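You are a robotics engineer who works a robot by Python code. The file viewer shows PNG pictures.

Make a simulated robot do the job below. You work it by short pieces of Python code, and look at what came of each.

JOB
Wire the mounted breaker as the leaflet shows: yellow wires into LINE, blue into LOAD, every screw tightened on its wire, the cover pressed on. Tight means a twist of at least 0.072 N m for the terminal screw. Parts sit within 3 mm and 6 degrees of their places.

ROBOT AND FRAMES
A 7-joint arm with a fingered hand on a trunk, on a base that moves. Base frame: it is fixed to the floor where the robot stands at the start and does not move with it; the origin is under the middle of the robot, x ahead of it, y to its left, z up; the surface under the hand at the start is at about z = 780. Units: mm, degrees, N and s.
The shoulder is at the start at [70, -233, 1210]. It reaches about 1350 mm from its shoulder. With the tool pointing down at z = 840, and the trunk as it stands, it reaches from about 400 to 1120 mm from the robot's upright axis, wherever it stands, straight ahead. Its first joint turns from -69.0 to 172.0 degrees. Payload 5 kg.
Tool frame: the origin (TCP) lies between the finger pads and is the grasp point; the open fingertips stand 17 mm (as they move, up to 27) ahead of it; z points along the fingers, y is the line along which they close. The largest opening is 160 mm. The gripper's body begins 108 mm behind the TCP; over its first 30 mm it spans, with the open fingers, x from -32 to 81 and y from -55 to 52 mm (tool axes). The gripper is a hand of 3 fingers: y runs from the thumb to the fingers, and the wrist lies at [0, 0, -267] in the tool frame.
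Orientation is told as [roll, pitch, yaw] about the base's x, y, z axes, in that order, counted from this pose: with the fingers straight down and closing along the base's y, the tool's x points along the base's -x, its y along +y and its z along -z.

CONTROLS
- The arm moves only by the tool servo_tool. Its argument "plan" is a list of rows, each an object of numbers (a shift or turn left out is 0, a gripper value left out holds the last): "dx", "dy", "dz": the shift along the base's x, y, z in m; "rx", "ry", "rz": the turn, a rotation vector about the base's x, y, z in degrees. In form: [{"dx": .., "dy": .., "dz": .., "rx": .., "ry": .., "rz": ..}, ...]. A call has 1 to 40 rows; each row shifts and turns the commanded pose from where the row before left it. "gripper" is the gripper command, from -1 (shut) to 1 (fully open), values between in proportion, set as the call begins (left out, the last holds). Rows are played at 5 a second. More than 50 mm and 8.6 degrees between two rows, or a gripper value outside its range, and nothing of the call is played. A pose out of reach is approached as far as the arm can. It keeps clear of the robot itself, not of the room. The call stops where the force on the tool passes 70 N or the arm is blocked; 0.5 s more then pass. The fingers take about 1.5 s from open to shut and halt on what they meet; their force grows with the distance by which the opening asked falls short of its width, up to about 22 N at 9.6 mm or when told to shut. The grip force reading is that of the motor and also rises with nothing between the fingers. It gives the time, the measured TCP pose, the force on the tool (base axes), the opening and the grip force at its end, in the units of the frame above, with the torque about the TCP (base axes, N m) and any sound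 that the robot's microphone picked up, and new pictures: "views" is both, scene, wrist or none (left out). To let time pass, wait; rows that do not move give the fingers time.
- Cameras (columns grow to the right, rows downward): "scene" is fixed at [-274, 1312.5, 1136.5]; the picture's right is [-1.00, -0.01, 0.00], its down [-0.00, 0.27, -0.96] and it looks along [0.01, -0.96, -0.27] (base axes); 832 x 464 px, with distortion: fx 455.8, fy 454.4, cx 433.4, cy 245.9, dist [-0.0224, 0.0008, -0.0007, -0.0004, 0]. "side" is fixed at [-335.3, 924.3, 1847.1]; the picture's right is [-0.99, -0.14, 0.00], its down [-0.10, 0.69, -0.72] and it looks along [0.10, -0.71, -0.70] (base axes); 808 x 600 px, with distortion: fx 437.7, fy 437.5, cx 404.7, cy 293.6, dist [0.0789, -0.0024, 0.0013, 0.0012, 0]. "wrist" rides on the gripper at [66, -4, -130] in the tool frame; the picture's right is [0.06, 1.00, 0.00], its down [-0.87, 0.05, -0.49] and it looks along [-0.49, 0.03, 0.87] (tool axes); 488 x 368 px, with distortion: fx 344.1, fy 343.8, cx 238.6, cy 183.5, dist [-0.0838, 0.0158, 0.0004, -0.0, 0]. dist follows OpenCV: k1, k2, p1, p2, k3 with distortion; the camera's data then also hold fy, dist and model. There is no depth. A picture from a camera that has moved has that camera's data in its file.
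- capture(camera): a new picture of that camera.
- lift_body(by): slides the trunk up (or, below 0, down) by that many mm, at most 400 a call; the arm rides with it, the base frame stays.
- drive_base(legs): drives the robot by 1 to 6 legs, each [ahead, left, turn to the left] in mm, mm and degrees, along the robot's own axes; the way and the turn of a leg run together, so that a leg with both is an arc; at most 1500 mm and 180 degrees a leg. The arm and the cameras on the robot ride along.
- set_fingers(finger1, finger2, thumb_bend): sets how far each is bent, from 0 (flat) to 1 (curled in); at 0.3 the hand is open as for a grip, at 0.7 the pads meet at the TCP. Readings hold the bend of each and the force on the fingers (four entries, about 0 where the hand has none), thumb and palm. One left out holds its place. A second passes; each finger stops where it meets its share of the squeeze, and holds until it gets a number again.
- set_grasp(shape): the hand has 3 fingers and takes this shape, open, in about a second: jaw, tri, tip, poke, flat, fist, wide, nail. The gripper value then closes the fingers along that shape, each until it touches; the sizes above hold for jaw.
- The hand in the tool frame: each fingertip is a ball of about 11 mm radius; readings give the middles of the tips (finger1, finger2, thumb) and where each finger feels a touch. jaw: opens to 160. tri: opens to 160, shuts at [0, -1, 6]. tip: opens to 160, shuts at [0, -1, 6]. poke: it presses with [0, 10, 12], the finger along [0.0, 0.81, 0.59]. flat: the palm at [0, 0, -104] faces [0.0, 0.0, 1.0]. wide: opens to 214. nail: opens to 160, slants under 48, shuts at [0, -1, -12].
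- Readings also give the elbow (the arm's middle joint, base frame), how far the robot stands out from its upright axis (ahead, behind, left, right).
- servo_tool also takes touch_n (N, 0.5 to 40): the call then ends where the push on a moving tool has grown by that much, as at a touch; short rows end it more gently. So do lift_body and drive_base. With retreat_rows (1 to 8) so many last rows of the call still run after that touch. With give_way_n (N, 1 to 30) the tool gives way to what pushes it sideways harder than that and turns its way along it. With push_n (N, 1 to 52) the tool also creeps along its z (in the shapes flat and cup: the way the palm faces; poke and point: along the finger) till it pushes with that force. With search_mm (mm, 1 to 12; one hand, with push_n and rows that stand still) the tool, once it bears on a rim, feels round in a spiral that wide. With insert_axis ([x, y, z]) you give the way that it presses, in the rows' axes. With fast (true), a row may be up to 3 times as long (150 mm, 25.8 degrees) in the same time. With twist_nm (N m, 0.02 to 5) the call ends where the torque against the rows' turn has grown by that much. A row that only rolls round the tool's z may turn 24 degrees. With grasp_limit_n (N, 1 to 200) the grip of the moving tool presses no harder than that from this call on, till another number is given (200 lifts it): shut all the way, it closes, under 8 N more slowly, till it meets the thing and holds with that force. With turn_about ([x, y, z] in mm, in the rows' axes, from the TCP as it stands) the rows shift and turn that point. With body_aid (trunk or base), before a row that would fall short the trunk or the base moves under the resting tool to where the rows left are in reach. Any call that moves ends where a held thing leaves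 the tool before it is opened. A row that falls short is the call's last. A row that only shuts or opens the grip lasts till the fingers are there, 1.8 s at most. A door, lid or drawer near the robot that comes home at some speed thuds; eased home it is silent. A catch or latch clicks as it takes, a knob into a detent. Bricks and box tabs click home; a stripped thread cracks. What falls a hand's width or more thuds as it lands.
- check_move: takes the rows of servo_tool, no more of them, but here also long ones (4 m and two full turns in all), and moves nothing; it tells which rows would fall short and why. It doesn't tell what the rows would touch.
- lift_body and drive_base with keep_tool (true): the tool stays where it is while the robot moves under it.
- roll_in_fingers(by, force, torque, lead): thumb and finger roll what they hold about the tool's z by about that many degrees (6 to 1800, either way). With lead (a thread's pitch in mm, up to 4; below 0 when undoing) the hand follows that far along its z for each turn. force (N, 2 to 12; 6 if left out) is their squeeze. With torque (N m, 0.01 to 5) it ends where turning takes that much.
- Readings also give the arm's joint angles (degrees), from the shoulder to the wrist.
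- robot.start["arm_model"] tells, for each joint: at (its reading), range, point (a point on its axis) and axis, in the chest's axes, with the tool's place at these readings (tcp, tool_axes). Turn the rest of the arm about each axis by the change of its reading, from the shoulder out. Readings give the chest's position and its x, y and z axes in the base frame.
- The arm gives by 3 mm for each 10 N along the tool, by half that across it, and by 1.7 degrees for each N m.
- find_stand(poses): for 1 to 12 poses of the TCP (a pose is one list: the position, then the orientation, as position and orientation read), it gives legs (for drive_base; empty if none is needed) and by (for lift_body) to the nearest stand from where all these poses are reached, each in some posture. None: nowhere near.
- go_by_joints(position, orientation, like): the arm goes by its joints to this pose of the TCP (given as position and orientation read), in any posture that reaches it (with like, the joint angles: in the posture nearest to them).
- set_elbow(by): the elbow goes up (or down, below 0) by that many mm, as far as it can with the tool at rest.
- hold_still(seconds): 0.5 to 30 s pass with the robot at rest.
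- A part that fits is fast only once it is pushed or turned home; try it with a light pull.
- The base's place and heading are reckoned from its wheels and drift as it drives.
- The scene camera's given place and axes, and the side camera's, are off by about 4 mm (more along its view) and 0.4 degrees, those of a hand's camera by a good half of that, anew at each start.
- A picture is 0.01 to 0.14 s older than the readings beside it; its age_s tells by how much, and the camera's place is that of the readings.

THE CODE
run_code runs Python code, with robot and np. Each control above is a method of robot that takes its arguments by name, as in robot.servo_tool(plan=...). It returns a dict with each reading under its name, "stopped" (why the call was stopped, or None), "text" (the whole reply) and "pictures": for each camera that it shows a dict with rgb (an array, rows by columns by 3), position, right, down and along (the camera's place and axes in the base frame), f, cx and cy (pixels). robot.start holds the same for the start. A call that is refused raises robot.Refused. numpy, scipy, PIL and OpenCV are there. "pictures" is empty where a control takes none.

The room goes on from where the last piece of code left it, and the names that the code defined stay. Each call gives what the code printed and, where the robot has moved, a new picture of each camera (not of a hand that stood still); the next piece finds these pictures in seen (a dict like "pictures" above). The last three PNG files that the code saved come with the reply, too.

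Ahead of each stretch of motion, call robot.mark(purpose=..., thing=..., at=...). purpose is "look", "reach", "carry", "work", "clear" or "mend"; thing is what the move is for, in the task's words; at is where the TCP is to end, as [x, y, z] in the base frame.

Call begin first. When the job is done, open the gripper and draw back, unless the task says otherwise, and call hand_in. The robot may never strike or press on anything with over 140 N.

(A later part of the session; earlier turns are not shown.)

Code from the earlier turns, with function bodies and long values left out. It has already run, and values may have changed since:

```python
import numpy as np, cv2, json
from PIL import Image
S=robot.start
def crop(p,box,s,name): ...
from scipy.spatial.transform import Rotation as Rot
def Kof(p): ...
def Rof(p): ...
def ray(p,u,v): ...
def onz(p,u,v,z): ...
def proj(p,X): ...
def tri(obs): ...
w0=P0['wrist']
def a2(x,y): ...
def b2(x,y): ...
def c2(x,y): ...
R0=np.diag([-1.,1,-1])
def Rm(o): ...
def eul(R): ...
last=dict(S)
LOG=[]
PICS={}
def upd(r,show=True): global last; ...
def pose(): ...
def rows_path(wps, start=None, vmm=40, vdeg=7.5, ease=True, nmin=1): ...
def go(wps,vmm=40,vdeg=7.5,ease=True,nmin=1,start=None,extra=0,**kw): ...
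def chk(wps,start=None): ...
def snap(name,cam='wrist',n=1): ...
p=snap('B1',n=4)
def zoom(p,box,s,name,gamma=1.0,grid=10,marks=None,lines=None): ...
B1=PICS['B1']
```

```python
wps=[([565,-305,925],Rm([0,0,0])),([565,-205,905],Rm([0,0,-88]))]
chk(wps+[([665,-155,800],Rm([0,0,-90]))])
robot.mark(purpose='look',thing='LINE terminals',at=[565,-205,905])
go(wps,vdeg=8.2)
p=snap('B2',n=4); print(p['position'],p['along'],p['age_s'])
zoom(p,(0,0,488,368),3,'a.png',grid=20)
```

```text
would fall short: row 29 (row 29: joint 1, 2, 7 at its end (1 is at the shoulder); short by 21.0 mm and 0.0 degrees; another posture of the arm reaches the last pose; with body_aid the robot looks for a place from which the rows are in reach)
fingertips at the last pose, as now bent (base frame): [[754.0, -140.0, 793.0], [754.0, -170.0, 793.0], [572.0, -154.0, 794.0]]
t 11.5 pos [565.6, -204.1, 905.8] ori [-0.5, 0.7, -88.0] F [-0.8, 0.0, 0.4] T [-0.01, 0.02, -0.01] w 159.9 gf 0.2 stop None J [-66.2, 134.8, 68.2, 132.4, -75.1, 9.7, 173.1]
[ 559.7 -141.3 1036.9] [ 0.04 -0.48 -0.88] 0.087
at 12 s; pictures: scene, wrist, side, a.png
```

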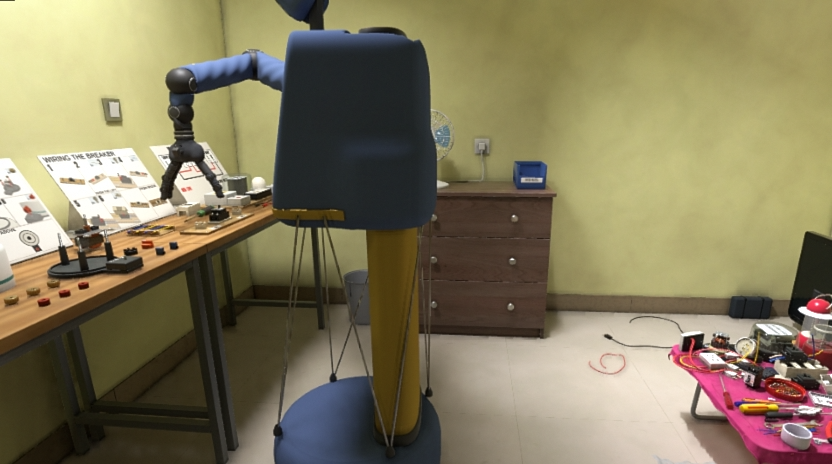

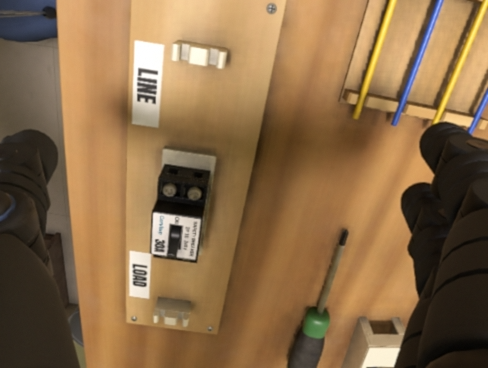

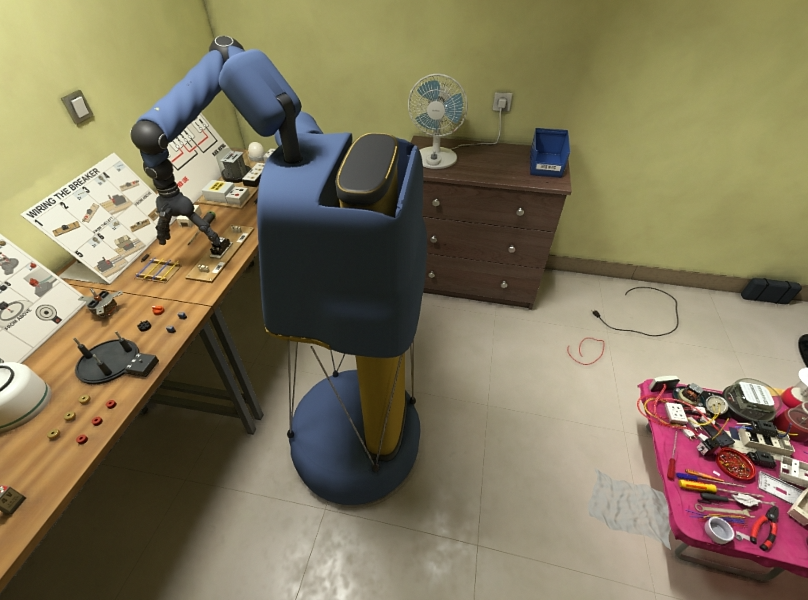

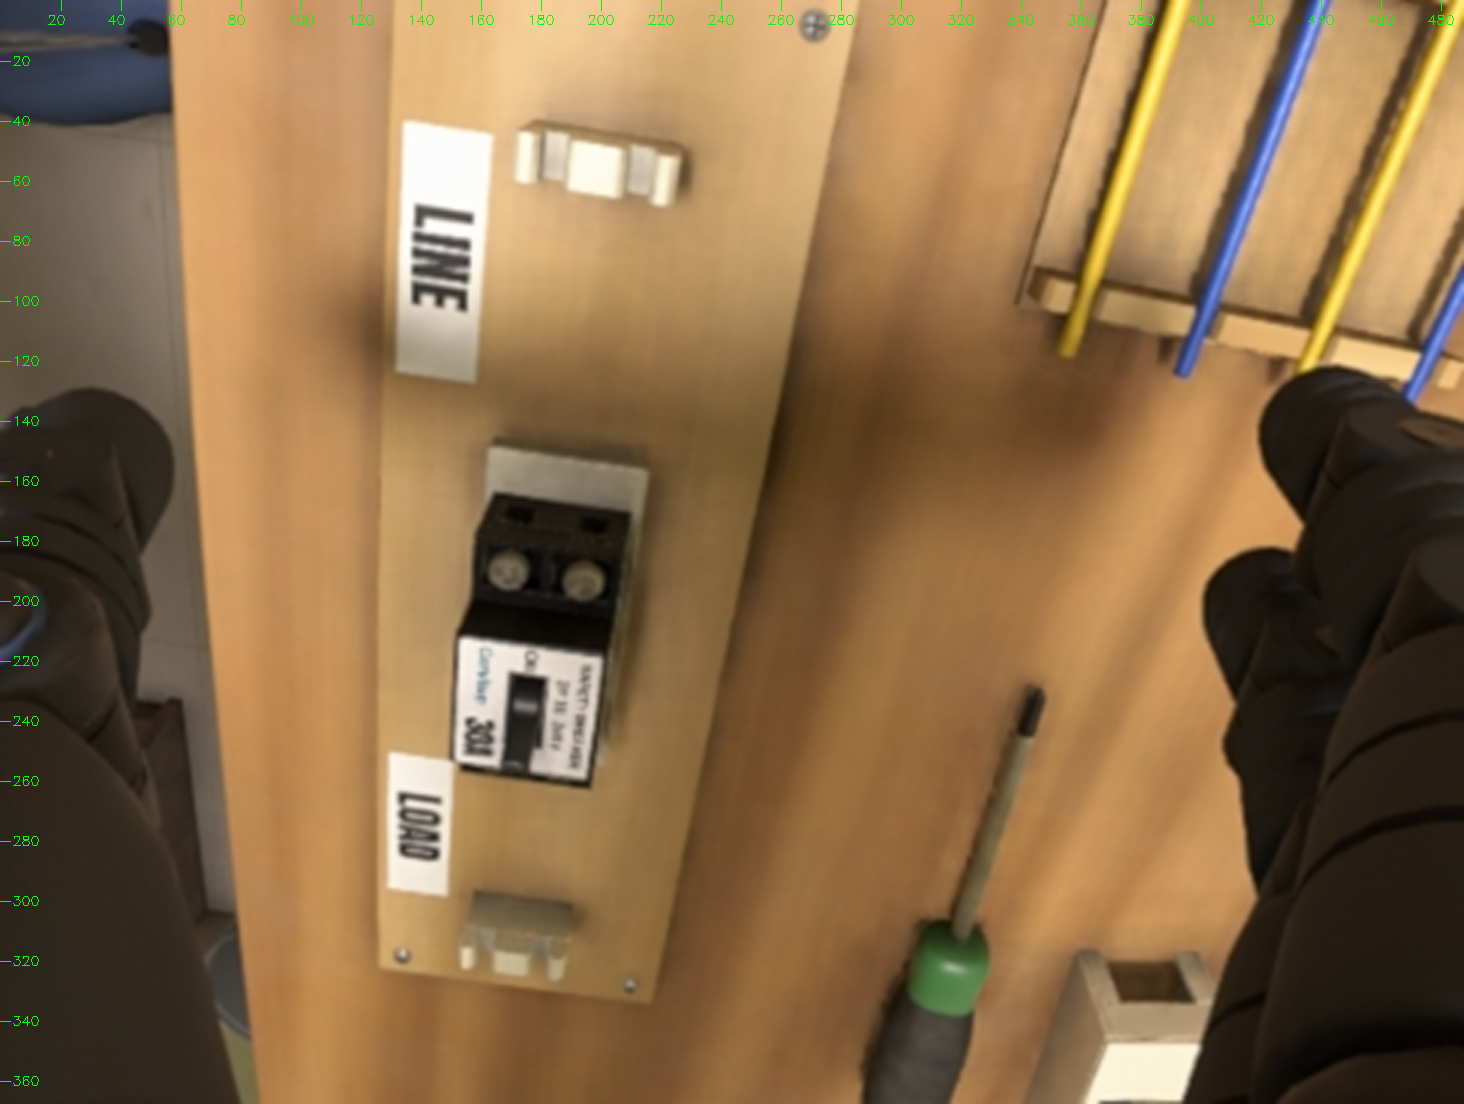

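```python
AM=S['arm_model']; q0=np.array(AM['at']); JR=np.array(AM['range']); JP=np.array(AM['point']); JA=np.array(AM['axis']); JA/=np.linalg.norm(JA,axis=1)[:,None]
TCP0=np.array(AM['tcp']); TR0=np.array(AM['tool_axes']).T
def fk_chest(q,pts=False):
    R=np.eye(3); t=np.zeros(3); P=[];A=[]
    for i in range(7):
        P.append(R@JP[i]+t); A.append(R@JA[i])
        Ri=Rot.from_rotvec(JA[i]*np.radians(q[i]-q0[i])).as_matrix()
        t=t+R@(JP[i]-Ri@JP[i]); R=R@Ri
    if pts: return R@TCP0+t,R@TR0,np.array(P),np.array(A)
    return R@TCP0+t,R@TR0
def chest(r=None):
    r=r or last; return np.array(r['chest position']),np.array(r['chest axes']).T
for r in [S]+LOG:
    c,C=chest(r); p,R=fk_chest(r['joint angles'])
    print(C@p+c-np.array(r['position']),eul(C@R)-r['orientation'],c,r['elbow'],r['trunk travel left (down, up)'],r['robot x, y, heading'])
B2=PICS['B2']
zoom(B2,(135,140,225,270),9,'a.png',gamma=.5)
zoom(B2,(160,30,240,80),12,'b.png')
zoom(B2,(145,285,200,335),14,'c.png')
```

```text
[-4.34  4.52  4.83] [-0.26 -0.23 -0.1 ] [   2.6   -7.3 1209.2] [183.2, -685.1, 1527.1] [-600.0, 340.0] [2.0, -1.8, 0.1]
[-1.83  6.5   4.7 ] [-0.25 -0.18 -0.04] [   4.7   -5.7 1209.9] [302.9, -622.8, 1543.8] [-600.0, 340.0] [2.0, -1.8, 0.1]
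[-2.21  5.85  5.69] [-0.21  0.34 -0.02] [   4.    -5.5 1209.4] [299.0, -646.1, 1517.9] [-600.0, 340.0] [2.0, -1.8, 0.1]
[-2.38  4.23  2.36] [ 0.01 -0.3   0.16] [   5.    -5.4 1209.1] [459.9, -607.9, 1366.9] [-600.0, 340.0] [2.0, -1.8, 0.1]
at 12 s; pictures: a.png, b.png, c.png
```

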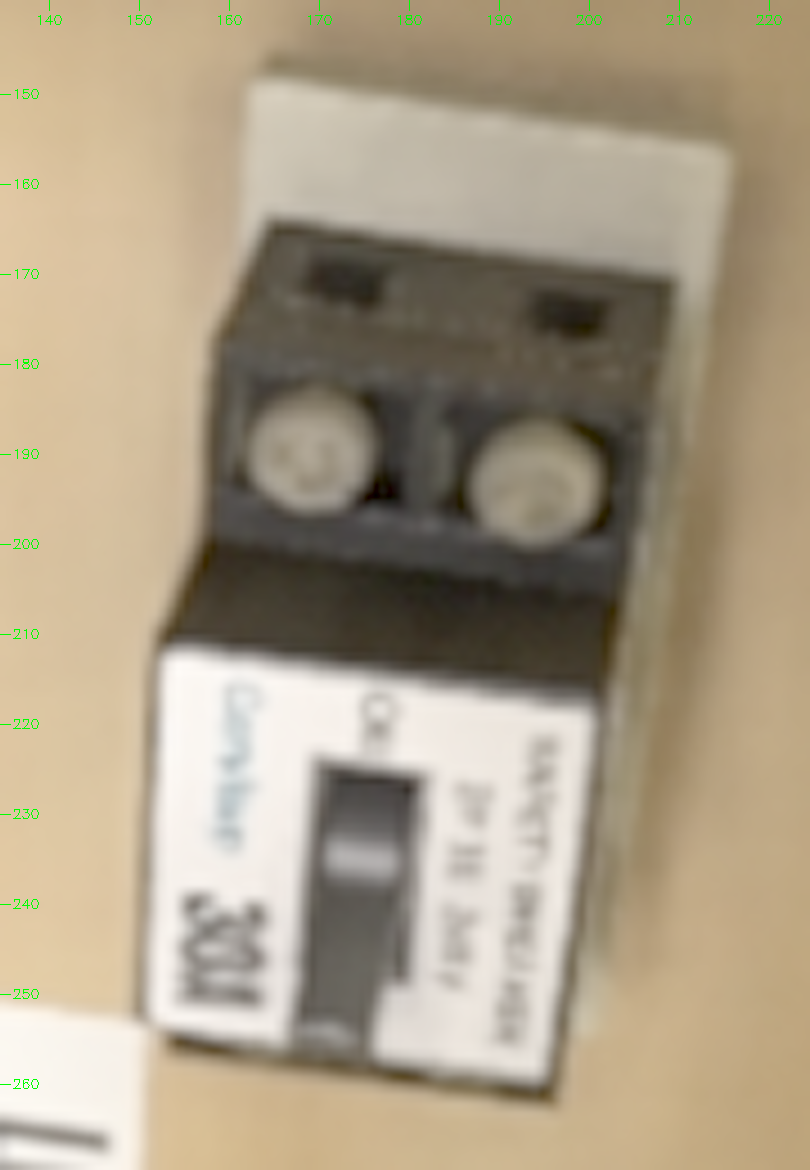

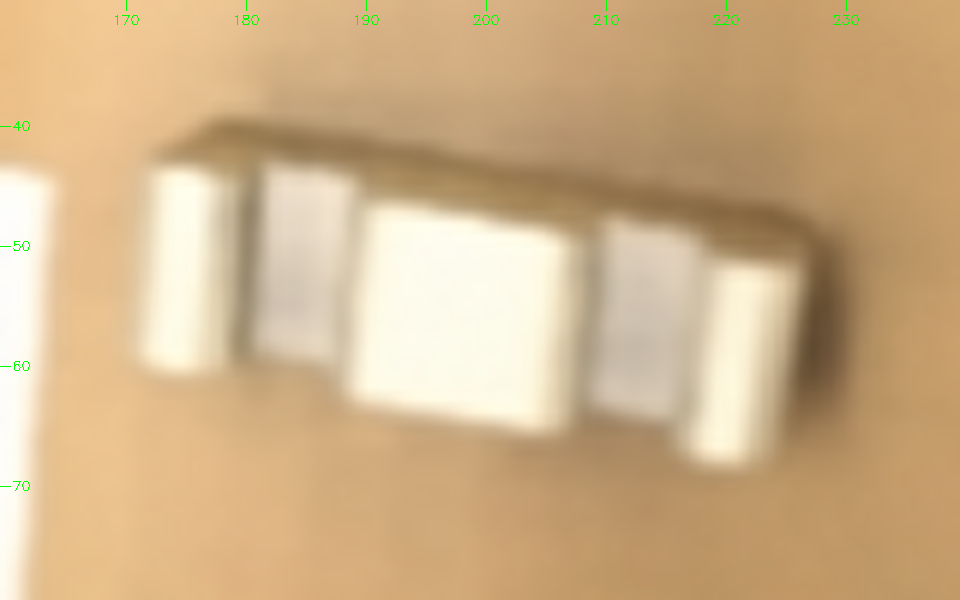

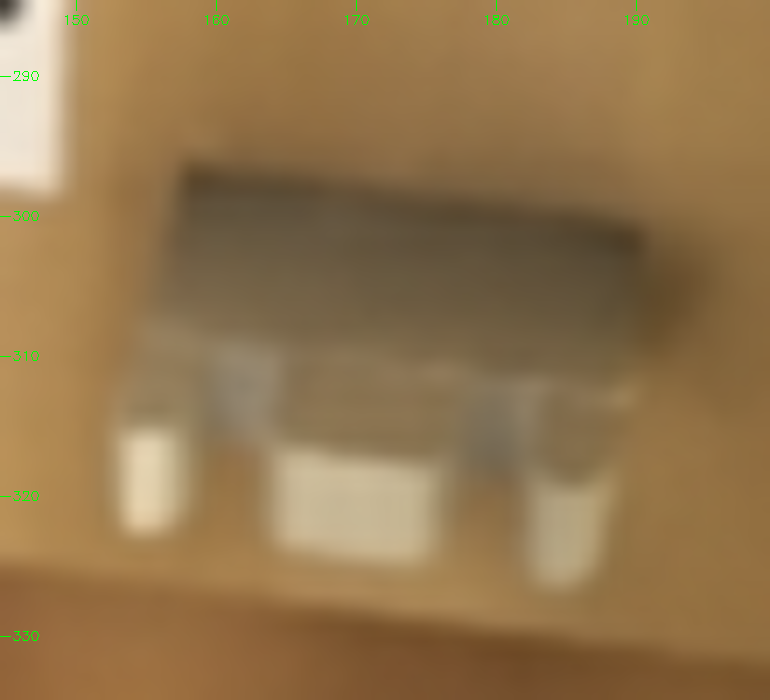

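```python
from scipy.optimize import least_squares
def Z(x0,y0,s): return lambda X,Y:(x0+(X+.5)/s-.5,y0+(Y+.5)/s-.5)
za=Z(215,170,9); zb=Z(135,140,9); z3=Z(0,0,3); zg1=Z(245,60,12); zg2=Z(160,30,12); zg3=Z(145,285,14)
# feature: name -> (a,b,z) symmetric; obs: (pic,name,sa,sb,uv,sigma); a across (+x), b along (+y = LINE)
OBS=[]
def ob(pic,n,sa,sb,uv,s=.5): OBS.append((pic,n,sa,sb,np.array(uv,float),s))
for n,l,r in [('plateT',(236,102),(695,148)),('plateB',(240,62),(684,105)),('brkB',(248,230),(642,270)),('shT',(253,380),(674,422)),('humpB',(229,558),(629,596)),('label',(229,680),(652,714)),('hole',(352,296),(556,317)),('screw',(342,488),(557,510))]:
    ob('B1',n,1,-1,za(*l)); ob('B1',n,-1,-1,za(*r))
ob('B1','label',1,1,za(171,1015)); ob('B1','label',-1,1,za(569,1053))
for n,l,r in [('plateT',(250,77),(733,149)),('brkB',(267,218),(680,280)),('shT',(217,340),(652,403)),('humpB',(210,540),(622,598)),('label',(162,645),(598,702)),('hole',(345,281),(567,314)),('screw',(311,458),(535,490))]:
    ob('B2',n,-1,1,zb(*l)); ob('B2',n,1,1,zb(*r))
ob('B2','label',-1,-1,zb(143,1030)); ob('B2','label',1,-1,zb(549,1089))
m=lambda *a:np.mean(a,0)
ob('B1','slot',1,-1,zg1(*m((303,297),(402,305),(375,485),(283,478))),.7); ob('B1','slot',-1,-1,zg1(*m((637,340),(725,347),(700,527),(620,520))),.7)
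ob('B1','gO',1,-1,zg1(425,347));ob('B1','gO',-1,-1,zg1(628,370));ob('B1','gI',-1,-1,zg1(595,553));ob('B1','gI',1,-1,zg1(405,533))
ob('B2','slot',-1,1,zg2(*m((264,162),(358,175),(340,365),(255,353))),.7); ob('B2','slot',1,1,zg2(*m((607,217),(703,230),(678,425),(590,410))),.7)
ob('B2','gO',-1,1,zg2(368,200));ob('B2','gO',1,1,zg2(570,230));ob('B2','gI',1,1,zg2(555,435));ob('B2','gI',-1,1,zg2(348,402))
ob('B2','gI',-1,-1,zg3(275,446));ob('B2','gI',1,-1,zg3(440,462));ob('B2','gO',1,-1,zg3(432,563));ob('B2','gO',-1,-1,zg3(272,548))
ob('B2','slot',-1,-1,zg3(245,390),.8);ob('B2','slot',1,-1,zg3(497,424),.8)
for sa,sb,xy in [(1,-1,(691,85)),(-1,-1,(1062,140)),(1,1,(595,1011)),(-1,1,(815,1028))]: ob('B1','bs',sa,sb,z3(*xy))
for sa,sb,xy in [(1,1,(814,24)),(-1,-1,(402,956)),(1,-1,(630,986))]: ob('B2','bs',sa,sb,z3(*xy))
for sa,sb,xy in [(1,-1,(656,35)),(-1,-1,(1107,101)),(1,1,(573,1022)),(-1,1,(833,1041))]: ob('B1','bc',sa,sb,z3(*xy),.7)
for sa,sb,xy in [(-1,-1,(379,968)),(1,-1,(653,1003))]: ob('B2','bc',sa,sb,z3(*xy),.7)
ob('w0','bs',1,-1,z3(962,108));ob('w0','bc',1,-1,z3(936,128),.7);ob('w0','screw',-1,-1,z3(1376,30));ob('w0','screw',1,-1,z3(1356,85));ob('w0','plateT',1,-1,z3(1258,100),.8);ob('w0','label',1,-1,z3(1397,119),.8)
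FE0=dict(plateT=(18,45,790),plateB=(18,45,786),brkB=(16,35,790),shT=(16,35,815),humpB=(16,18,815),label=(15,17,830),hole=(8,35,800),screw=(8,28,818),slot=(8,120,800),gO=(5,125,806),gI=(5,115,806),bs=(40,150,786),bc=(48,160,786))
FREE=[]   # (pic,name,uv,sigma) free 3D points
for pic,n,uv in [('w0','sdtip',z3(1229,411)),('B1','sdtip',z3(268,599)),('B2','sdtip',z3(1039,686)),
   ('w0','sdblk',z3(1201,410)),('B1','sdblk',z3(262,562)),('B2','sdblk',z3(1024,737))]: FREE.append((pic,n,np.array(uv),.7))
def corr(p,e,dp=None):
    # e: camera mount correction in camera axes (rotvec deg, shift mm)
    q=dict(p); R=Rof(p); Rn=Rot.from_rotvec(np.radians(e[:3])).as_matrix()@R
    pos=np.array(p['position'],float)+R.T@e[3:6]
    if dp is not None:
        D=Rot.from_rotvec(np.radians(dp[:3])).as_matrix(); Rn=Rn@D.T; pos=p['tcp']+D@(pos-p['tcp'])+dp[3:]
    q['right'],q['down'],q['along']=Rn; q['position']=pos; return q
def bw(bp,a,b,z):
    c,s=np.cos(np.radians(bp[2])),np.sin(np.radians(bp[2])); return np.array([bp[0]+c*a-s*b,bp[1]+s*a+c*b,z])
def bundle(extra=None,sp=(.12,.5),verbose=True):
    global E,BP,FE,FP,DP
    names=list(FE0); pics=sorted({o[0] for o in OBS}|{o[0] for o in FREE}); fn=sorted({o[1] for o in FREE})
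    f0=[tri([(PICS[o[0]],*o[2]) for o in FREE if o[1]==n])[0] for n in fn]
    x0=np.r_[np.zeros(6),[540,-305,-2],np.ravel([FE0[n] for n in names]),np.ravel(f0),np.zeros(6*len(pics))]
    def un(x):
        i=9+3*len(names); j=i+3*len(fn)
        return x[:6],x[6:9],dict(zip(names,x[9:i].reshape(-1,3))),dict(zip(fn,x[i:j].reshape(-1,3))),dict(zip(pics,x[j:].reshape(-1,6)))
    def res(x,raw=False):
        e,bp,fe,fp,dp=un(x); cam={k:corr(PICS[k],e,dp[k]) for k in pics}; r=[]
        for pic,n,sa,sb,uv,s in OBS:
            f=fe[n]; r.append((proj(cam[pic],bw(bp,sa*f[0],sb*f[1],f[2]))-uv)/(1 if raw else s))
        for pic,n,uv,s in FREE: r.append((proj(cam[pic],fp[n])-uv)/(1 if raw else s))
        if raw: return np.array(r)
        r=list(np.ravel(r))+list(e[:3]/.25)+list(e[3:]/2.5)
        for k in pics: r+=list(dp[k][:3]/sp[0])+list(dp[k][3:]/sp[1])
        r+=[(fe['plateT'][1]-fe['plateB'][1])/.1,(fe['brkB'][1]-fe['shT'][1])/.1,(fe['brkB'][1]-fe['hole'][1])/.1,(fe['brkB'][2]-fe['plateT'][2])/.2,(fe['plateB'][2]-fe['bc'][2])/.2,(fe['humpB'][2]-fe['shT'][2])/.2,(fe['gO'][2]-fe['gI'][2])/.1,(fe['humpB'][1]-fe['label'][1])/.7,(fe['hole'][0]-fe['screw'][0])/.1]
        if extra: r+=list(extra(e,bp,fe,fp,dp))
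        return np.array(r)
    s=least_squares(res,x0,loss='soft_l1',f_scale=1.5)
    E,BP,FE,FP,DP=un(s.x); cov=np.linalg.pinv(s.jac.T@s.jac); sg=un(np.sqrt(np.diag(cov)))
    if verbose:
        print('E',E,'+-',sg[0]);print('BP',BP,'+-',sg[1])
        for n in names: print(n,FE[n],'+-',sg[2][n])
        for n in fn: print(n,FP[n],'+-',sg[3][n])
        for k in pics: print(k,DP[k])
        rr=res(s.x,True); print('rms',np.sqrt((rr**2).mean()))
        for o,r in zip(OBS+FREE,rr):
            if np.abs(r).max()>1.2: print(o[:2],o[2:4],r)
bundle()
```

```text
E [ 0.14  0.05 -0.24  0.22 -1.37 -0.71] +- [0.16 0.14 0.17 0.77 1.61 2.32]
BP [ 526.93 -295.6    -4.07] +- [0.43 0.42 0.2 ]
plateT [ 20.12  49.12 800.53] +- [0.23 0.48 2.94]
plateB [ 19.82  49.1  792.42] +- [0.3  0.48 2.94]
brkB [ 17.62  36.62 800.59] +- [0.22 0.48 2.94]
shT [ 17.29  36.64 823.59] +- [0.2  0.48 2.88]
humpB [ 16.98  18.45 823.63] +- [0.21 0.53 2.89]
label [ 17.01  19.23 840.27] +- [0.16 0.23 2.79]
hole [  8.97  36.62 809.94] +- [0.15 0.48 2.94]
screw [  8.96  28.68 825.98] +- [0.14 0.91 3.1 ]
slot [  9.07 121.81 808.25] +- [0.24 0.6  2.92]
gO [  5.29 126.82 816.24] +- [0.17 0.6  2.85]
gI [  5.32 116.7  816.23] +- [0.17 0.57 2.85]
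bs [ 40.88 155.73 793.  ] +- [0.24 0.66 2.92]
bc [ 49.28 164.61 792.37] +- [0.34 0.73 2.94]
sdblk [ 668.95 -328.74  791.7 ] +- [0.74 0.68 2.95]
sdtip [ 671.21 -313.27  786.54] +- [0.72 0.68 2.96]
B1 [ 0.06 -0.03 -0.35 -0.02 -0.15  0.04]
B2 [ 0.06 -0.01  0.1  -0.12  0.04 -0.03]
w0 [ 0.03 -0.04  0.03  0.14  0.11 -0.01]
rms 0.31350793873350463
at 12 s; pictures: none, as the robot has not moved
```

```python
def rotm(a,t):
    K=np.array([[0,-a[2],a[1]],[a[2],0,-a[0]],[-a[1],a[0],0]]); return np.eye(3)+np.sin(t)*K+(1-np.cos(t))*K@K
def fk_chest(q,pts=False):
    R=np.eye(3); t=np.zeros(3); P=[];A=[]
    for i in range(7):
        P.append(R@JP[i]+t); A.append(R@JA[i])
        Ri=rotm(JA[i],np.radians(q[i]-q0[i]))
        t=t+R@(JP[i]-Ri@JP[i]); R=R@Ri
    if pts: return R@TCP0+t,R@TR0,np.array(P),np.array(A)
    return R@TCP0+t,R@TR0
mid=JR.mean(1); half=(JR[:,1]-JR[:,0])/2
def ik(p,R,q,c,C=np.eye(3),it=80,null=True):
    p=C.T@(np.array(p,float)-c); R=C.T@R; q=np.array(q,float)
    for k in range(it):
        x,Q,P,A=fk_chest(q,True)
        e=np.r_[(p-x)/300,Rot.from_matrix(R@Q.T).as_rotvec()]
        J=np.vstack([np.cross(A,x-P).T/300,A.T])
        Ji=J.T@np.linalg.inv(J@J.T+1e-4*np.eye(6)); dq=Ji@e
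        if null and k<it-8:
            mg=np.minimum(q-JR[:,0],JR[:,1]-q); g=-np.sign(q-mid)*np.exp(-(mg-mg.min())/8); 
            dq=dq+(np.eye(7)-Ji@J)@g*0.12*(1-k/it)
        dq*=min(1,.35/max(1e-9,np.abs(dq).max())); q=np.clip(q+np.degrees(dq),JR[:,0],JR[:,1])
    x,Q,P,A=fk_chest(q,True)
    err=np.linalg.norm(p-x)+5*np.degrees(Rot.from_matrix(R@Q.T).magnitude())
    return q,err,np.minimum(q-JR[:,0],JR[:,1]-q).min(),C@P[3]+c
rng=np.random.default_rng(0)
def iks(p,R,c,C=np.eye(3),n=10):
    out=[]
    for i in range(n):
        s=ik(p,R,mid+half*rng.uniform(-.8,.8,7),c,C)
        if s[1]<2 and not any(np.abs(s[0]-o[0]).max()<15 for o in out): out.append(s)
    return sorted(out,key=lambda s:-s[2])
qn=np.array(last['joint angles'])
POS=dict(pickY=([665,-160,805],Rm([0,0,-94])),LINE=([535,-215,810],Rm([0,0,86])),pickB=([755,-160,805],Rm([0,0,-94])),LOAD=([520,-375,810],Rm([0,0,-94])))
for dz in(-150,0,150,300):
  for dx,dy in((0,0),(-150,0),(0,200)):
    c=np.array([4+dx,-5+dy,1209.+dz]); print('dz',dz,'dx,dy',dx,dy)
    for k,(p,R) in POS.items():
        s=ik(p,R,[-30,125,30,120,-50,10,60-eul(R)[2]],c); print('   ',k,s[0].round(),round(s[1],1),round(s[2]),s[3].round())
```

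```text
dz -150 dx,dy 0 0
    pickY [-60. 144.  63. 118. -71.  17. 172.] 7.2 0 [ 489. -535. 1284.]
    LINE [-47. 137.  52. 137. -63.  16.   2.] 0.0 7 [ 404. -588. 1341.]
    pickB [-62. 147.  62. 105. -71.  19. 164.] 11.0 0 [ 512. -509. 1274.]
    LOAD [-29. 126.  27. 136. -62.  16. 161.] 0.0 8 [ 266. -675. 1347.]
dz -150 dx,dy -150 0
    pickY [-66. 147.  65.  95. -75.  19. 157.] 48.5 0 [ 374. -508. 1249.]
    LINE [-53. 142.  52. 117. -65.  20. -12.] 0.0 5 [ 306. -549. 1322.]
    pickB [-66. 147.  63.  80. -76.  22. 148.] 157.4 0 [ 374. -508. 1247.]
    LOAD [-43. 132.  37. 116. -63.  20. 153.] 0.0 15 [ 211. -631. 1332.]
dz -150 dx,dy 0 200
    pickY [-44. 133.  38. 118. -63.  19. 155.] 0.0 14 [ 368. -428. 1328.]
    LINE [-25. 126.  20. 132. -61.  17. -25.] 0.0 12 [ 247. -478. 1355.]
    pickB [-50. 138.  41. 105. -64.  23. 149.] 0.0 9 [ 420. -391. 1317.]
    LOAD [ -8. 123.  -5. 124. -59.  19. 134.] 0.0 20 [ 152. -501. 1360.]
dz 0 dx,dy 0 0
    pickY [-66. 147.  52. 117. -58.   6. 172.] 27.6 0 [ 525. -512. 1390.]
    LINE [-60. 142.  42. 135. -54.  -1.   0.] 0.0 5 [ 481. -555. 1422.]
    pickB [-66. 147.  51. 105. -58.  11. 167.] 78.6 0 [ 525. -512. 1390.]
    LOAD [-48. 126.  26. 134. -54.  -0. 160.] 0.0 10 [ 349. -673. 1422.]
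dz 0 dx,dy -150 0
    pickY [-66. 147.  51.  96. -58.  15. 162.] 130.6 0 [ 375. -512. 1390.]
    LINE [-63. 146.  44. 115. -54.   9. -11.] 0.0 1 [ 359. -524. 1409.]
    pickB [-66. 147.  51.  83. -59.  20. 155.] 228.4 0 [ 375. -512. 1390.]
    LOAD [-55. 134.  32. 115. -52.   9. 154.] 0.0 11 [ 272. -618. 1422.]
dz 0 dx,dy 0 200
    pickY [-56. 135.  33. 116. -52.   9. 156.] 0.0 10 [ 429. -412. 1419.]
    LINE [-44. 125.  21. 130. -53.   2. -26.] 0.0 14 [ 326. -484. 1428.]
    pickB [-60. 140.  35. 104. -51.  15. 152.] 0.0 6 [ 471. -373. 1410.]
    LOAD [-26. 116.  -1. 122. -53.   6. 134.] 0.0 22 [ 212. -535. 1420.]
dz 150 dx,dy 0 0
    pickY [-66. 147.  40. 113. -44.  -2. 172.] 185.4 0 [ 524. -516. 1534.]
    LINE [-66. 147.  31. 128. -40. -12.  -3.] 91.2 0 [ 523. -520. 1530.]
    pickB [-66. 147.  40. 102. -44.   6. 168.] 233.4 0 [ 524. -516. 1534.]
    LOAD [-63. 136.  17. 127. -35. -11. 158.] 0.0 3 [ 453. -613. 1518.]
dz 150 dx,dy -150 0
    pickY [-66. 147.  41.  94. -44.  10. 165.] 277.6 0 [ 374. -516. 1535.]
    LINE [-66. 147.  35. 110. -41.   1. -11.] 131.8 0 [ 374. -518. 1532.]
    pickB [-66. 147.  41.  82. -44.  17. 160.] 361.5 0 [ 374. -516. 1535.]
    LOAD [-66. 143.  22. 110. -35.   3. 156.] 3.8 0 [ 350. -560. 1517.]
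dz 150 dx,dy 0 200
    pickY [-66. 144.  22. 110. -34.   2. 158.] 9.9 0 [ 509. -346. 1521.]
    LINE [-61. 134.  14. 124. -34.  -8. -27.] 0.0 5 [ 434. -430. 1524.]
    pickB [-66. 147.  24.  99. -33.  11. 156.] 63.4 0 [ 522. -324. 1527.]
    LOAD [-51. 118.   5. 116. -38.  -2. 133.] 0.0 15 [ 302. -524. 1504.]
dz 300 dx,dy 0 0
    pickY [-66. 147.  32. 107. -32.  -8. 172.] 391.2 0 [ 523. -520. 1681.]
    LINE [-66. 147.  25. 120. -28. -19.  -7.] 324.7 0 [ 522. -523. 1678.]
    pickB [-66. 147.  33.  98. -32.   0. 169.] 428.2 0 [ 524. -520. 1681.]
    LOAD [-66. 147.   8. 117. -15. -15. 159.] 213.8 0 [ 518. -532. 1673.]
dz 300 dx,dy -150 0
    pickY [-66. 147.  33.  91. -32.   5. 166.] 464.3 0 [ 374. -519. 1681.]
    LINE [-66. 147.  28. 105. -30.  -4. -12.] 348.3 0 [ 373. -522. 1679.]
    pickB [-66. 147.  34.  81. -32.  12. 163.] 534.6 0 [ 374. -519. 1681.]
    LOAD [-66. 147.  15. 102. -20.  -0. 158.] 246.1 0 [ 370. -528. 1674.]
dz 300 dx,dy 0 200
    pickY [-66. 147.  16. 103. -21.  -2. 159.] 259.6 0 [ 520. -328. 1675.]
    LINE [-66. 147.   5. 114. -12. -12. -24.] 194.7 0 [ 517. -334. 1672.]
    pickB [-66. 147.  19.  93. -22.   6. 158.] 308.8 0 [ 521. -326. 1676.]
    LOAD [-66. 133.   1. 106. -13.  -4. 139.] 135.6 0 [ 435. -443. 1635.]
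at 12 s; pictures: none, as the robot has not moved
```

```python
for dz,dx,dy in((0,0,0),(200,0,0),(0,0,250),(200,0,250),(-200,0,250),(330,0,250)):
    c=np.array([4+dx,-5+dy,1209.+dz]); print('dz',dz,'dx,dy',dx,dy)
    for k,(p,R) in POS.items():
        for s in iks(p,R,c,n=12)[:3]: print('   ',k,s[0].round(),round(s[1],1),round(s[2]),s[3].round())
```

```text
dz 0 dx,dy 0 0
    pickY [ 105.   36. -117.  116.  -69.    3.  172.] 0.0 0 [ 532. -535. 1319.]
    LINE [ 107.   46. -118.  134.  -70.   -2.   -1.] 0.0 10 [ 474. -610. 1318.]
    LINE [-60. 142.  42. 135. -54.  -1.   0.] 0.0 5 [ 481. -554. 1422.]
    pickB [ 104.   32. -117.  103.  -68.    7.  164.] 0.0 8 [ 552. -504. 1318.]
    LOAD [ 114.   65. -127.  133.  -72.   -2.  159.] 0.0 11 [ 321. -727. 1302.]
    LOAD [-47. 128.  24. 134. -52.  -0. 160.] 0.0 10 [ 352. -666. 1432.]
    LOAD [124. -16. 140. 134.  41.   1. 171.] 0.0 1 [ 539.  -95. 1491.]
dz 200 dx,dy 0 0
    pickY [  82.   36. -111.  106.  -67.  -13.  163.] 0.0 9 [ 541. -531. 1334.]
    LINE [  86.   43. -121.  123.  -62.  -20.  -11.] 0.0 21 [ 500. -592. 1367.]
    pickB [  84.   31. -113.   93.  -64.   -6.  156.] 0.0 16 [ 566. -493. 1351.]
    pickB [  17.   -3.   -5.   98.   -2. -115.   11.] 1.1 0 [ 272. -205.  886.]
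    LOAD [  83.   63. -117.  122.  -62.  -19.  149.] 0.0 22 [ 352. -717. 1363.]
    LOAD [ 70.  65. -99. 121. -70. -21. 147.] 0.0 14 [ 323. -725. 1314.]
dz 0 dx,dy 0 250
    pickY [ 112.   58. -127.  113.  -69.    4.  146.] 0.0 15 [ 380. -440. 1315.]
    LINE [-39. 121.  15. 128. -53.   3. -32.] 0.0 16 [ 289. -455. 1423.]
    LINE [119. -10. 131. 128.  46.   4. -14.] 0.0 13 [ 568.   94. 1463.]
    LINE [  98.   76. -106.  126.  -82.   -3.  -36.] 0.0 2 [ 241. -518. 1229.]
    pickB [ 110.   51. -126.  101.  -67.    9.  141.] 0.0 17 [ 434. -397. 1321.]
    pickB [-58. 138.  31. 102. -50.  16. 148.] 0.0 8 [ 452. -343. 1413.]
    pickB [ 108.  -20.  124.  101.   60.   12. -165.] 0.0 3 [ 587.  183. 1362.]
    LOAD [-22. 116.  -7. 118. -52.   8. 128.] 0.0 26 [ 193. -489. 1422.]
    LOAD [127.  12. 134. 119.  29.  12. 152.] 0.0 13 [ 516. -127. 1522.]
    LOAD [-42.  94.  34. 116. -81.  -1. 122.] 0.0 3 [ 133. -540. 1236.]
dz 200 dx,dy 0 250
    pickY [  85.   56. -116.  103.  -62.   -9.  139.] 0.0 22 [ 408. -430. 1370.]
    pickY [  93.  -20.  127.  104.   54.   -6. -168.] 0.0 3 [ 610.  180. 1415.]
    LINE [  83.   70. -116.  116.  -62.  -15.  -43.] 0.0 22 [ 289. -499. 1373.]
    LINE [ 58.  72. -84. 116. -72. -19. -46.] 0.0 12 [ 252. -504. 1305.]
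    LINE [ 95. -11. 132. 117.  51. -12.  -5.] 0.0 12 [ 626.  103. 1439.]
    pickB [  87.   49. -117.   91.  -60.   -2.  136.] 0.0 24 [ 462. -385. 1377.]
    pickB [  92.  -18.  125.   92.   55.    1. -159.] 0.0 5 [ 615.  162. 1406.]
    pickB [  18.    4.   14.   95.   -0. -114.  -10.] 0.0 1 [283. -36. 893.]
    LOAD [  77.   82. -107.  107.  -61.  -10.  117.] 0.0 23 [ 183. -532. 1377.]
    LOAD [ 33.  81. -57. 106. -69. -14. 114.] 0.0 15 [ 155. -531. 1323.]
    LOAD [ 99.   8. 133. 108.  46.  -4. 163.] 0.0 9 [ 620.  -89. 1470.]
dz -200 dx,dy 0 250
    pickY [-36. 132.  32. 115. -64.  24. 149.] 0.0 15 [ 323. -387. 1309.]
    pickY [ 136.   54. -135.  115.  -75.   21.  147.] 0.0 9 [ 331. -421. 1248.]
    LINE [-15. 127.  12. 129. -62.  23. -32.] 0.0 15 [ 192. -427. 1333.]
    LINE [135. -18. 120. 129.  52.  24. -14.] 0.0 5 [ 468.  160. 1384.]
    LINE [ 150.   69. -141.  128.  -84.   19.  -34.] 0.0 0 [ 209. -495. 1196.]
    LOAD [ -3. 126. -10. 119. -60.  25. 127.] 0.0 21 [ 121. -439. 1335.]
    LOAD [144.   4. 126. 120.  32.  30. 152.] 0.0 20 [ 416.  -47. 1450.]
    LOAD [ -1. 112.   1. 118. -80.  20. 124.] 0.0 4 [ 111. -501. 1225.]
dz 330 dx,dy 0 250
    pickY [  71.   52. -110.   93.  -55.  -13.  132.] 0.0 29 [ 416. -406. 1409.]
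    pickY [ 52.  54. -81.  91. -67. -21. 125.] 0.0 17 [ 361. -413. 1325.]
    pickY [   7.    1.   18.   96.   -3. -103.  -11.] 0.0 12 [175.  -8. 989.]
    LINE [  64.   65. -107.  106.  -53.  -20.  -51.] 0.0 31 [ 307. -478. 1419.]
    LINE [ 44.  66. -79. 105. -62. -24. -55.] 0.0 22 [ 257. -481. 1360.]
    LINE [ 82. -12. 132. 106.  49. -18.   4.] 0.0 11 [ 617.  107. 1440.]
    pickB [ 66.  47. -99.  79. -61. -11. 125.] 0.0 23 [ 446. -366. 1373.]
    pickB [  15.    6.    9.   84.   17. -101.  -23.] 0.0 14 [ 255.  -45. 1013.]
    pickB [  17.    1.   23.   84.  -28. -101.   10.] 0.0 14 [ 271.   -8. 1016.]
    LOAD [ 50.  75. -89.  97. -53. -13. 111.] 0.0 31 [ 210. -515. 1427.]
    LOAD [   1.    6.   34.   99.   19. -105.  -49.] 0.0 10 [116. -68. 987.]
    LOAD [  -0.   12.   26.   98.   41. -107.  -62.] 0.0 8 [ 101. -113.  995.]
at 12 s; pictures: none, as the robot has not moved
```

```python
def Rz(a): return Rot.from_euler('z',a,degrees=True).as_matrix()
def Rx(a): return Rot.from_euler('x',a,degrees=True).as_matrix()
def Ry(a): return Rot.from_euler('y',a,degrees=True).as_matrix()
POS['screwV']=([527,-296,980],Rm([0,0,0]))
POS['cover']=([745,-465,810],Rm([0,0,90]))
POS['sdV']=([650,-450,798],Rm([0,0,82]))
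POS['sdObl']=([650,-460,800],Rz(-8)@Rx(50)@Rm([0,0,-90]))
POS['sdObl2']=([650,-460,800],Rz(-8)@Rx(50)@Rm([0,0,90]))
for dz,dx,dy in((0,0,250),(-100,0,250),(0,0,350),(-100,0,350),(0,50,350),(0,0,450)):
    c=np.array([4+dx,-5+dy,1209.+dz]); print('dz',dz,'dx,dy',dx,dy)
    for k,(p,R) in POS.items():
        g=50-eul(R)[2]
        s=ik(p,R,[-30,125,20,120,-50,10,g],c); print('   ',k,s[0].round(),round(s[1],1),round(s[2]),s[3].round())
```

```text
dz 0 dx,dy 0 250
    pickY [-53. 132.  28. 115. -51.  10. 151.] 0.0 13 [ 404. -383. 1422.]
    LINE [-39. 121.  15. 128. -53.   3. -32.] 0.0 16 [ 289. -455. 1423.]
    pickB [-58. 138.  31. 102. -50.  16. 148.] 0.0 8 [ 453. -342. 1413.]
    LOAD [-22. 116.  -7. 118. -52.   8. 128.] 0.0 26 [ 193. -489. 1422.]
    screwV [-10. 125.  -1. 125. -60.  21.  44.] 0.0 19 [ 161. -443. 1520.]
    cover [-52. 129.  13.  83. -46.  28. -63.] 0.0 14 [ 376. -413. 1404.]
    sdV [-42. 121.   8.  96. -49.  18. -55.] 0.0 24 [ 294. -461. 1405.]
    sdObl [-54. 111.   5.  74.  -8.  71. 133.] 0.0 12 [ 259. -503. 1307.]
    sdObl2 [-53. 111.   4.  74.  -7.  71. -47.] 0.0 13 [ 260. -503. 1308.]
dz -100 dx,dy 0 250
    pickY [-45. 130.  32. 116. -60.  16. 150.] 0.0 17 [ 360. -396. 1358.]
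    LINE [-26. 123.  13. 130. -58.  12. -32.] 0.0 14 [ 240. -447. 1379.]
    pickB [-52. 136.  36. 103. -59.  20. 146.] 0.0 11 [ 416. -357. 1349.]
    LOAD [-10. 121. -11. 119. -56.  16. 128.] 0.0 25 [ 156. -467. 1384.]
    screwV [ -3. 129.   0. 123. -64.  31.  41.] 0.0 18 [ 124. -414. 1468.]
    cover [-44. 128.  14.  84. -56.  30. -67.] 0.0 19 [ 343. -416. 1343.]
    sdV [-31. 123.   5.  98. -56.  24. -56.] 0.0 24 [ 262. -451. 1356.]
    sdObl [-37. 112.  -1.  77. -25.  73. 125.] 0.0 29 [ 226. -503. 1256.]
    sdObl2 [-37. 112.  -2.  77. -22.  73. -53.] 0.0 29 [ 227. -501. 1260.]
dz 0 dx,dy 0 350
    pickY [-49. 127.  21. 110. -50.  12. 140.] 0.0 17 [ 357. -319. 1420.]
    LINE [-29. 117.   2. 121. -53.   6. -45.] 0.0 23 [ 230. -379. 1421.]
    pickB [-55. 134.  24.  98. -49.  19. 139.] 0.0 11 [ 419. -274. 1414.]
    LOAD [-17. 115. -16. 108. -50.  13. 117.] 0.0 32 [ 172. -393. 1423.]
    screwV [ -5. 124. -11. 117. -59.  23.  31.] 0.0 23 [ 134. -348. 1520.]
    cover [-55. 129.   7.  72. -42.  36. -69.] 0.0 11 [ 385. -313. 1389.]
    sdV [-43. 120.   4.  86. -48.  25. -64.] 0.0 23 [ 292. -366. 1394.]
    sdObl [-66. 112.  13.  57.  -6.  83. 131.] 16.0 0 [ 281. -401. 1268.]
    sdObl2 [-66. 112.  13.  57.  -5.  83. -49.] 15.3 0 [ 281. -401. 1268.]
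dz -100 dx,dy 0 350
    pickY [-39. 127.  22. 111. -58.  18. 139.] 0.0 20 [ 316. -323. 1361.]
    LINE [-17. 121.  -1. 123. -57.  15. -44.] 0.0 21 [ 189. -360. 1382.]
    pickB [-48. 132.  28.  99. -58.  23. 136.] 0.0 15 [ 382. -285. 1350.]
    LOAD [ -8. 121. -19. 110. -55.  20. 117.] 0.0 26 [ 142. -370. 1382.]
    screwV [  0. 130. -10. 114. -64.  32.  29.] 0.0 17 [ 106. -317. 1466.]
    cover [-47. 129.   9.  72. -54.  37. -76.] 0.0 18 [ 355. -316. 1329.]
    sdV [-33. 122.   0.  87. -54.  29. -66.] 0.0 25 [ 264. -355. 1346.]
    sdObl [-49. 113.   1.  61. -14.  85. 128.] 0.0 17 [ 263. -397. 1233.]
    sdObl2 [-49. 113.   0.  61. -13.  85. -51.] 0.0 17 [ 262. -397. 1233.]
dz 0 dx,dy 50 350
    pickY [-44. 124.  18. 116. -52.   9. 141.] 0.0 22 [ 371. -341. 1419.]
    LINE [-21. 116.  -7. 126. -53.   4. -45.] 0.0 18 [ 239. -389. 1424.]
    pickB [-52. 130.  23. 105. -50.  15. 140.] 0.0 14 [ 435. -299. 1419.]
    LOAD [ -7. 115. -27. 113. -50.  11. 116.] 0.0 31 [ 179. -397. 1430.]
    screwV [  4. 124. -19. 122. -59.  22.  31.] 0.0 22 [ 137. -350. 1522.]
    cover [-49. 124.   6.  79. -46.  30. -72.] 0.0 17 [ 385. -343. 1395.]
    sdV [-35. 116.  -2.  91. -50.  21. -65.] 0.0 31 [ 293. -384. 1396.]
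    sdObl [-56. 109.   2.  63. -10.  81. 126.] 0.0 10 [ 297. -411. 1288.]
    sdObl2 [-56. 109.   2.  63.  -9.  81. -54.] 0.0 10 [ 297. -411. 1288.]
dz 0 dx,dy 0 450
    pickY [-45. 124.  14. 103. -50.  16. 130.] 0.0 21 [ 322. -242. 1414.]
    LINE [-22. 116.  -8. 113. -51.  11. -56.] 0.0 31 [ 195. -288. 1422.]
    pickB [-54. 131.  19.  91. -47.  23. 130.] 0.0 12 [ 396. -195. 1410.]
    LOAD [-18. 115. -20.  97. -49.  19. 108.] 0.0 32 [ 172. -296. 1416.]
    screwV [ -4. 124. -18. 107. -58.  27.  20.] 0.0 23 [ 129. -251. 1516.]
    cover [-61. 131.   0.  58. -33.  47. -70.] 0.0 5 [ 410. -206. 1357.]
    sdV [-48. 121.   0.  73. -43.  34. -70.] 0.0 18 [ 313. -261. 1379.]
    sdObl [-66. 113.  29.  34.  -8.  98. 125.] 359.3 0 [ 299. -291. 1280.]
    sdObl2 [-66. 113.  29.  34.  -8.  98. -55.] 359.1 0 [ 299. -291. 1280.]
at 12 s; pictures: none, as the robot has not moved
```

```python
robot.mark(purpose='reach',thing='yellow wire',at=[565,-204,905])
r=upd(robot.drive_base(legs=[[20,300,0]],keep_tool=True)); print(r['text'])
p=snap('B3',n=4)
zoom(p,(0,0,488,368),3,'a.png',grid=20,marks=[proj(corr(p,E),bw(BP,sa*FE[n][0],sb*FE[n][1],FE[n][2])) for n in('screw','label','slot','bs') for sa in(1,-1) for sb in(1,-1)])
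```

```text
t 12.0 pos [566.5, -205.5, 904.0] ori [-0.5, 0.8, -87.9] F [-0.7, 0.5, 0.1] T [0.01, 0.02, 0.03] w 159.9 gf 0.0 stop None J [-66.2, 134.6, 68.1, 132.4, -75.1, 9.6, 173.0]
clock: 12.0
position: [566.5, -205.5, 904.0]
orientation: [-0.5, 0.8, -87.9]
force: [-0.7, 0.5, 0.1]
torque: [0.01, 0.02, 0.03]
grip_width: 159.9
gripper_force: 0.0
shape: jaw
bend: [0.3, 0.3, 0.3]
finger forces: [0.0, 0.0, 0.0, 0.0, 0.0, 0.1]
fingertips: [[15.0, 90.1, 5.8], [-14.7, 89.9, 6.6], [-0.4, -91.6, 5.3]]
joint angles: [-66.2, 134.6, 68.1, 132.4, -75.1, 9.6, 173.0]
elbow: [460.0, -611.5, 1367.4]
trunk travel left (down, up): [-600.0, 340.0]
robot x, y, heading: [2.0, -1.8, 0.1]
stands out: [669.0, 280.0, 280.0, 706.0]
chest position: [5.5, -5.4, 1209.8]
chest axes: [[1.0, -0.0001, -0.0039], [0.0001, 1.0, 0.0042], [0.0039, -0.0042, 1.0]]
cut short: leg 1
at 12 s; pictures: scene, wrist, side, a.png
```

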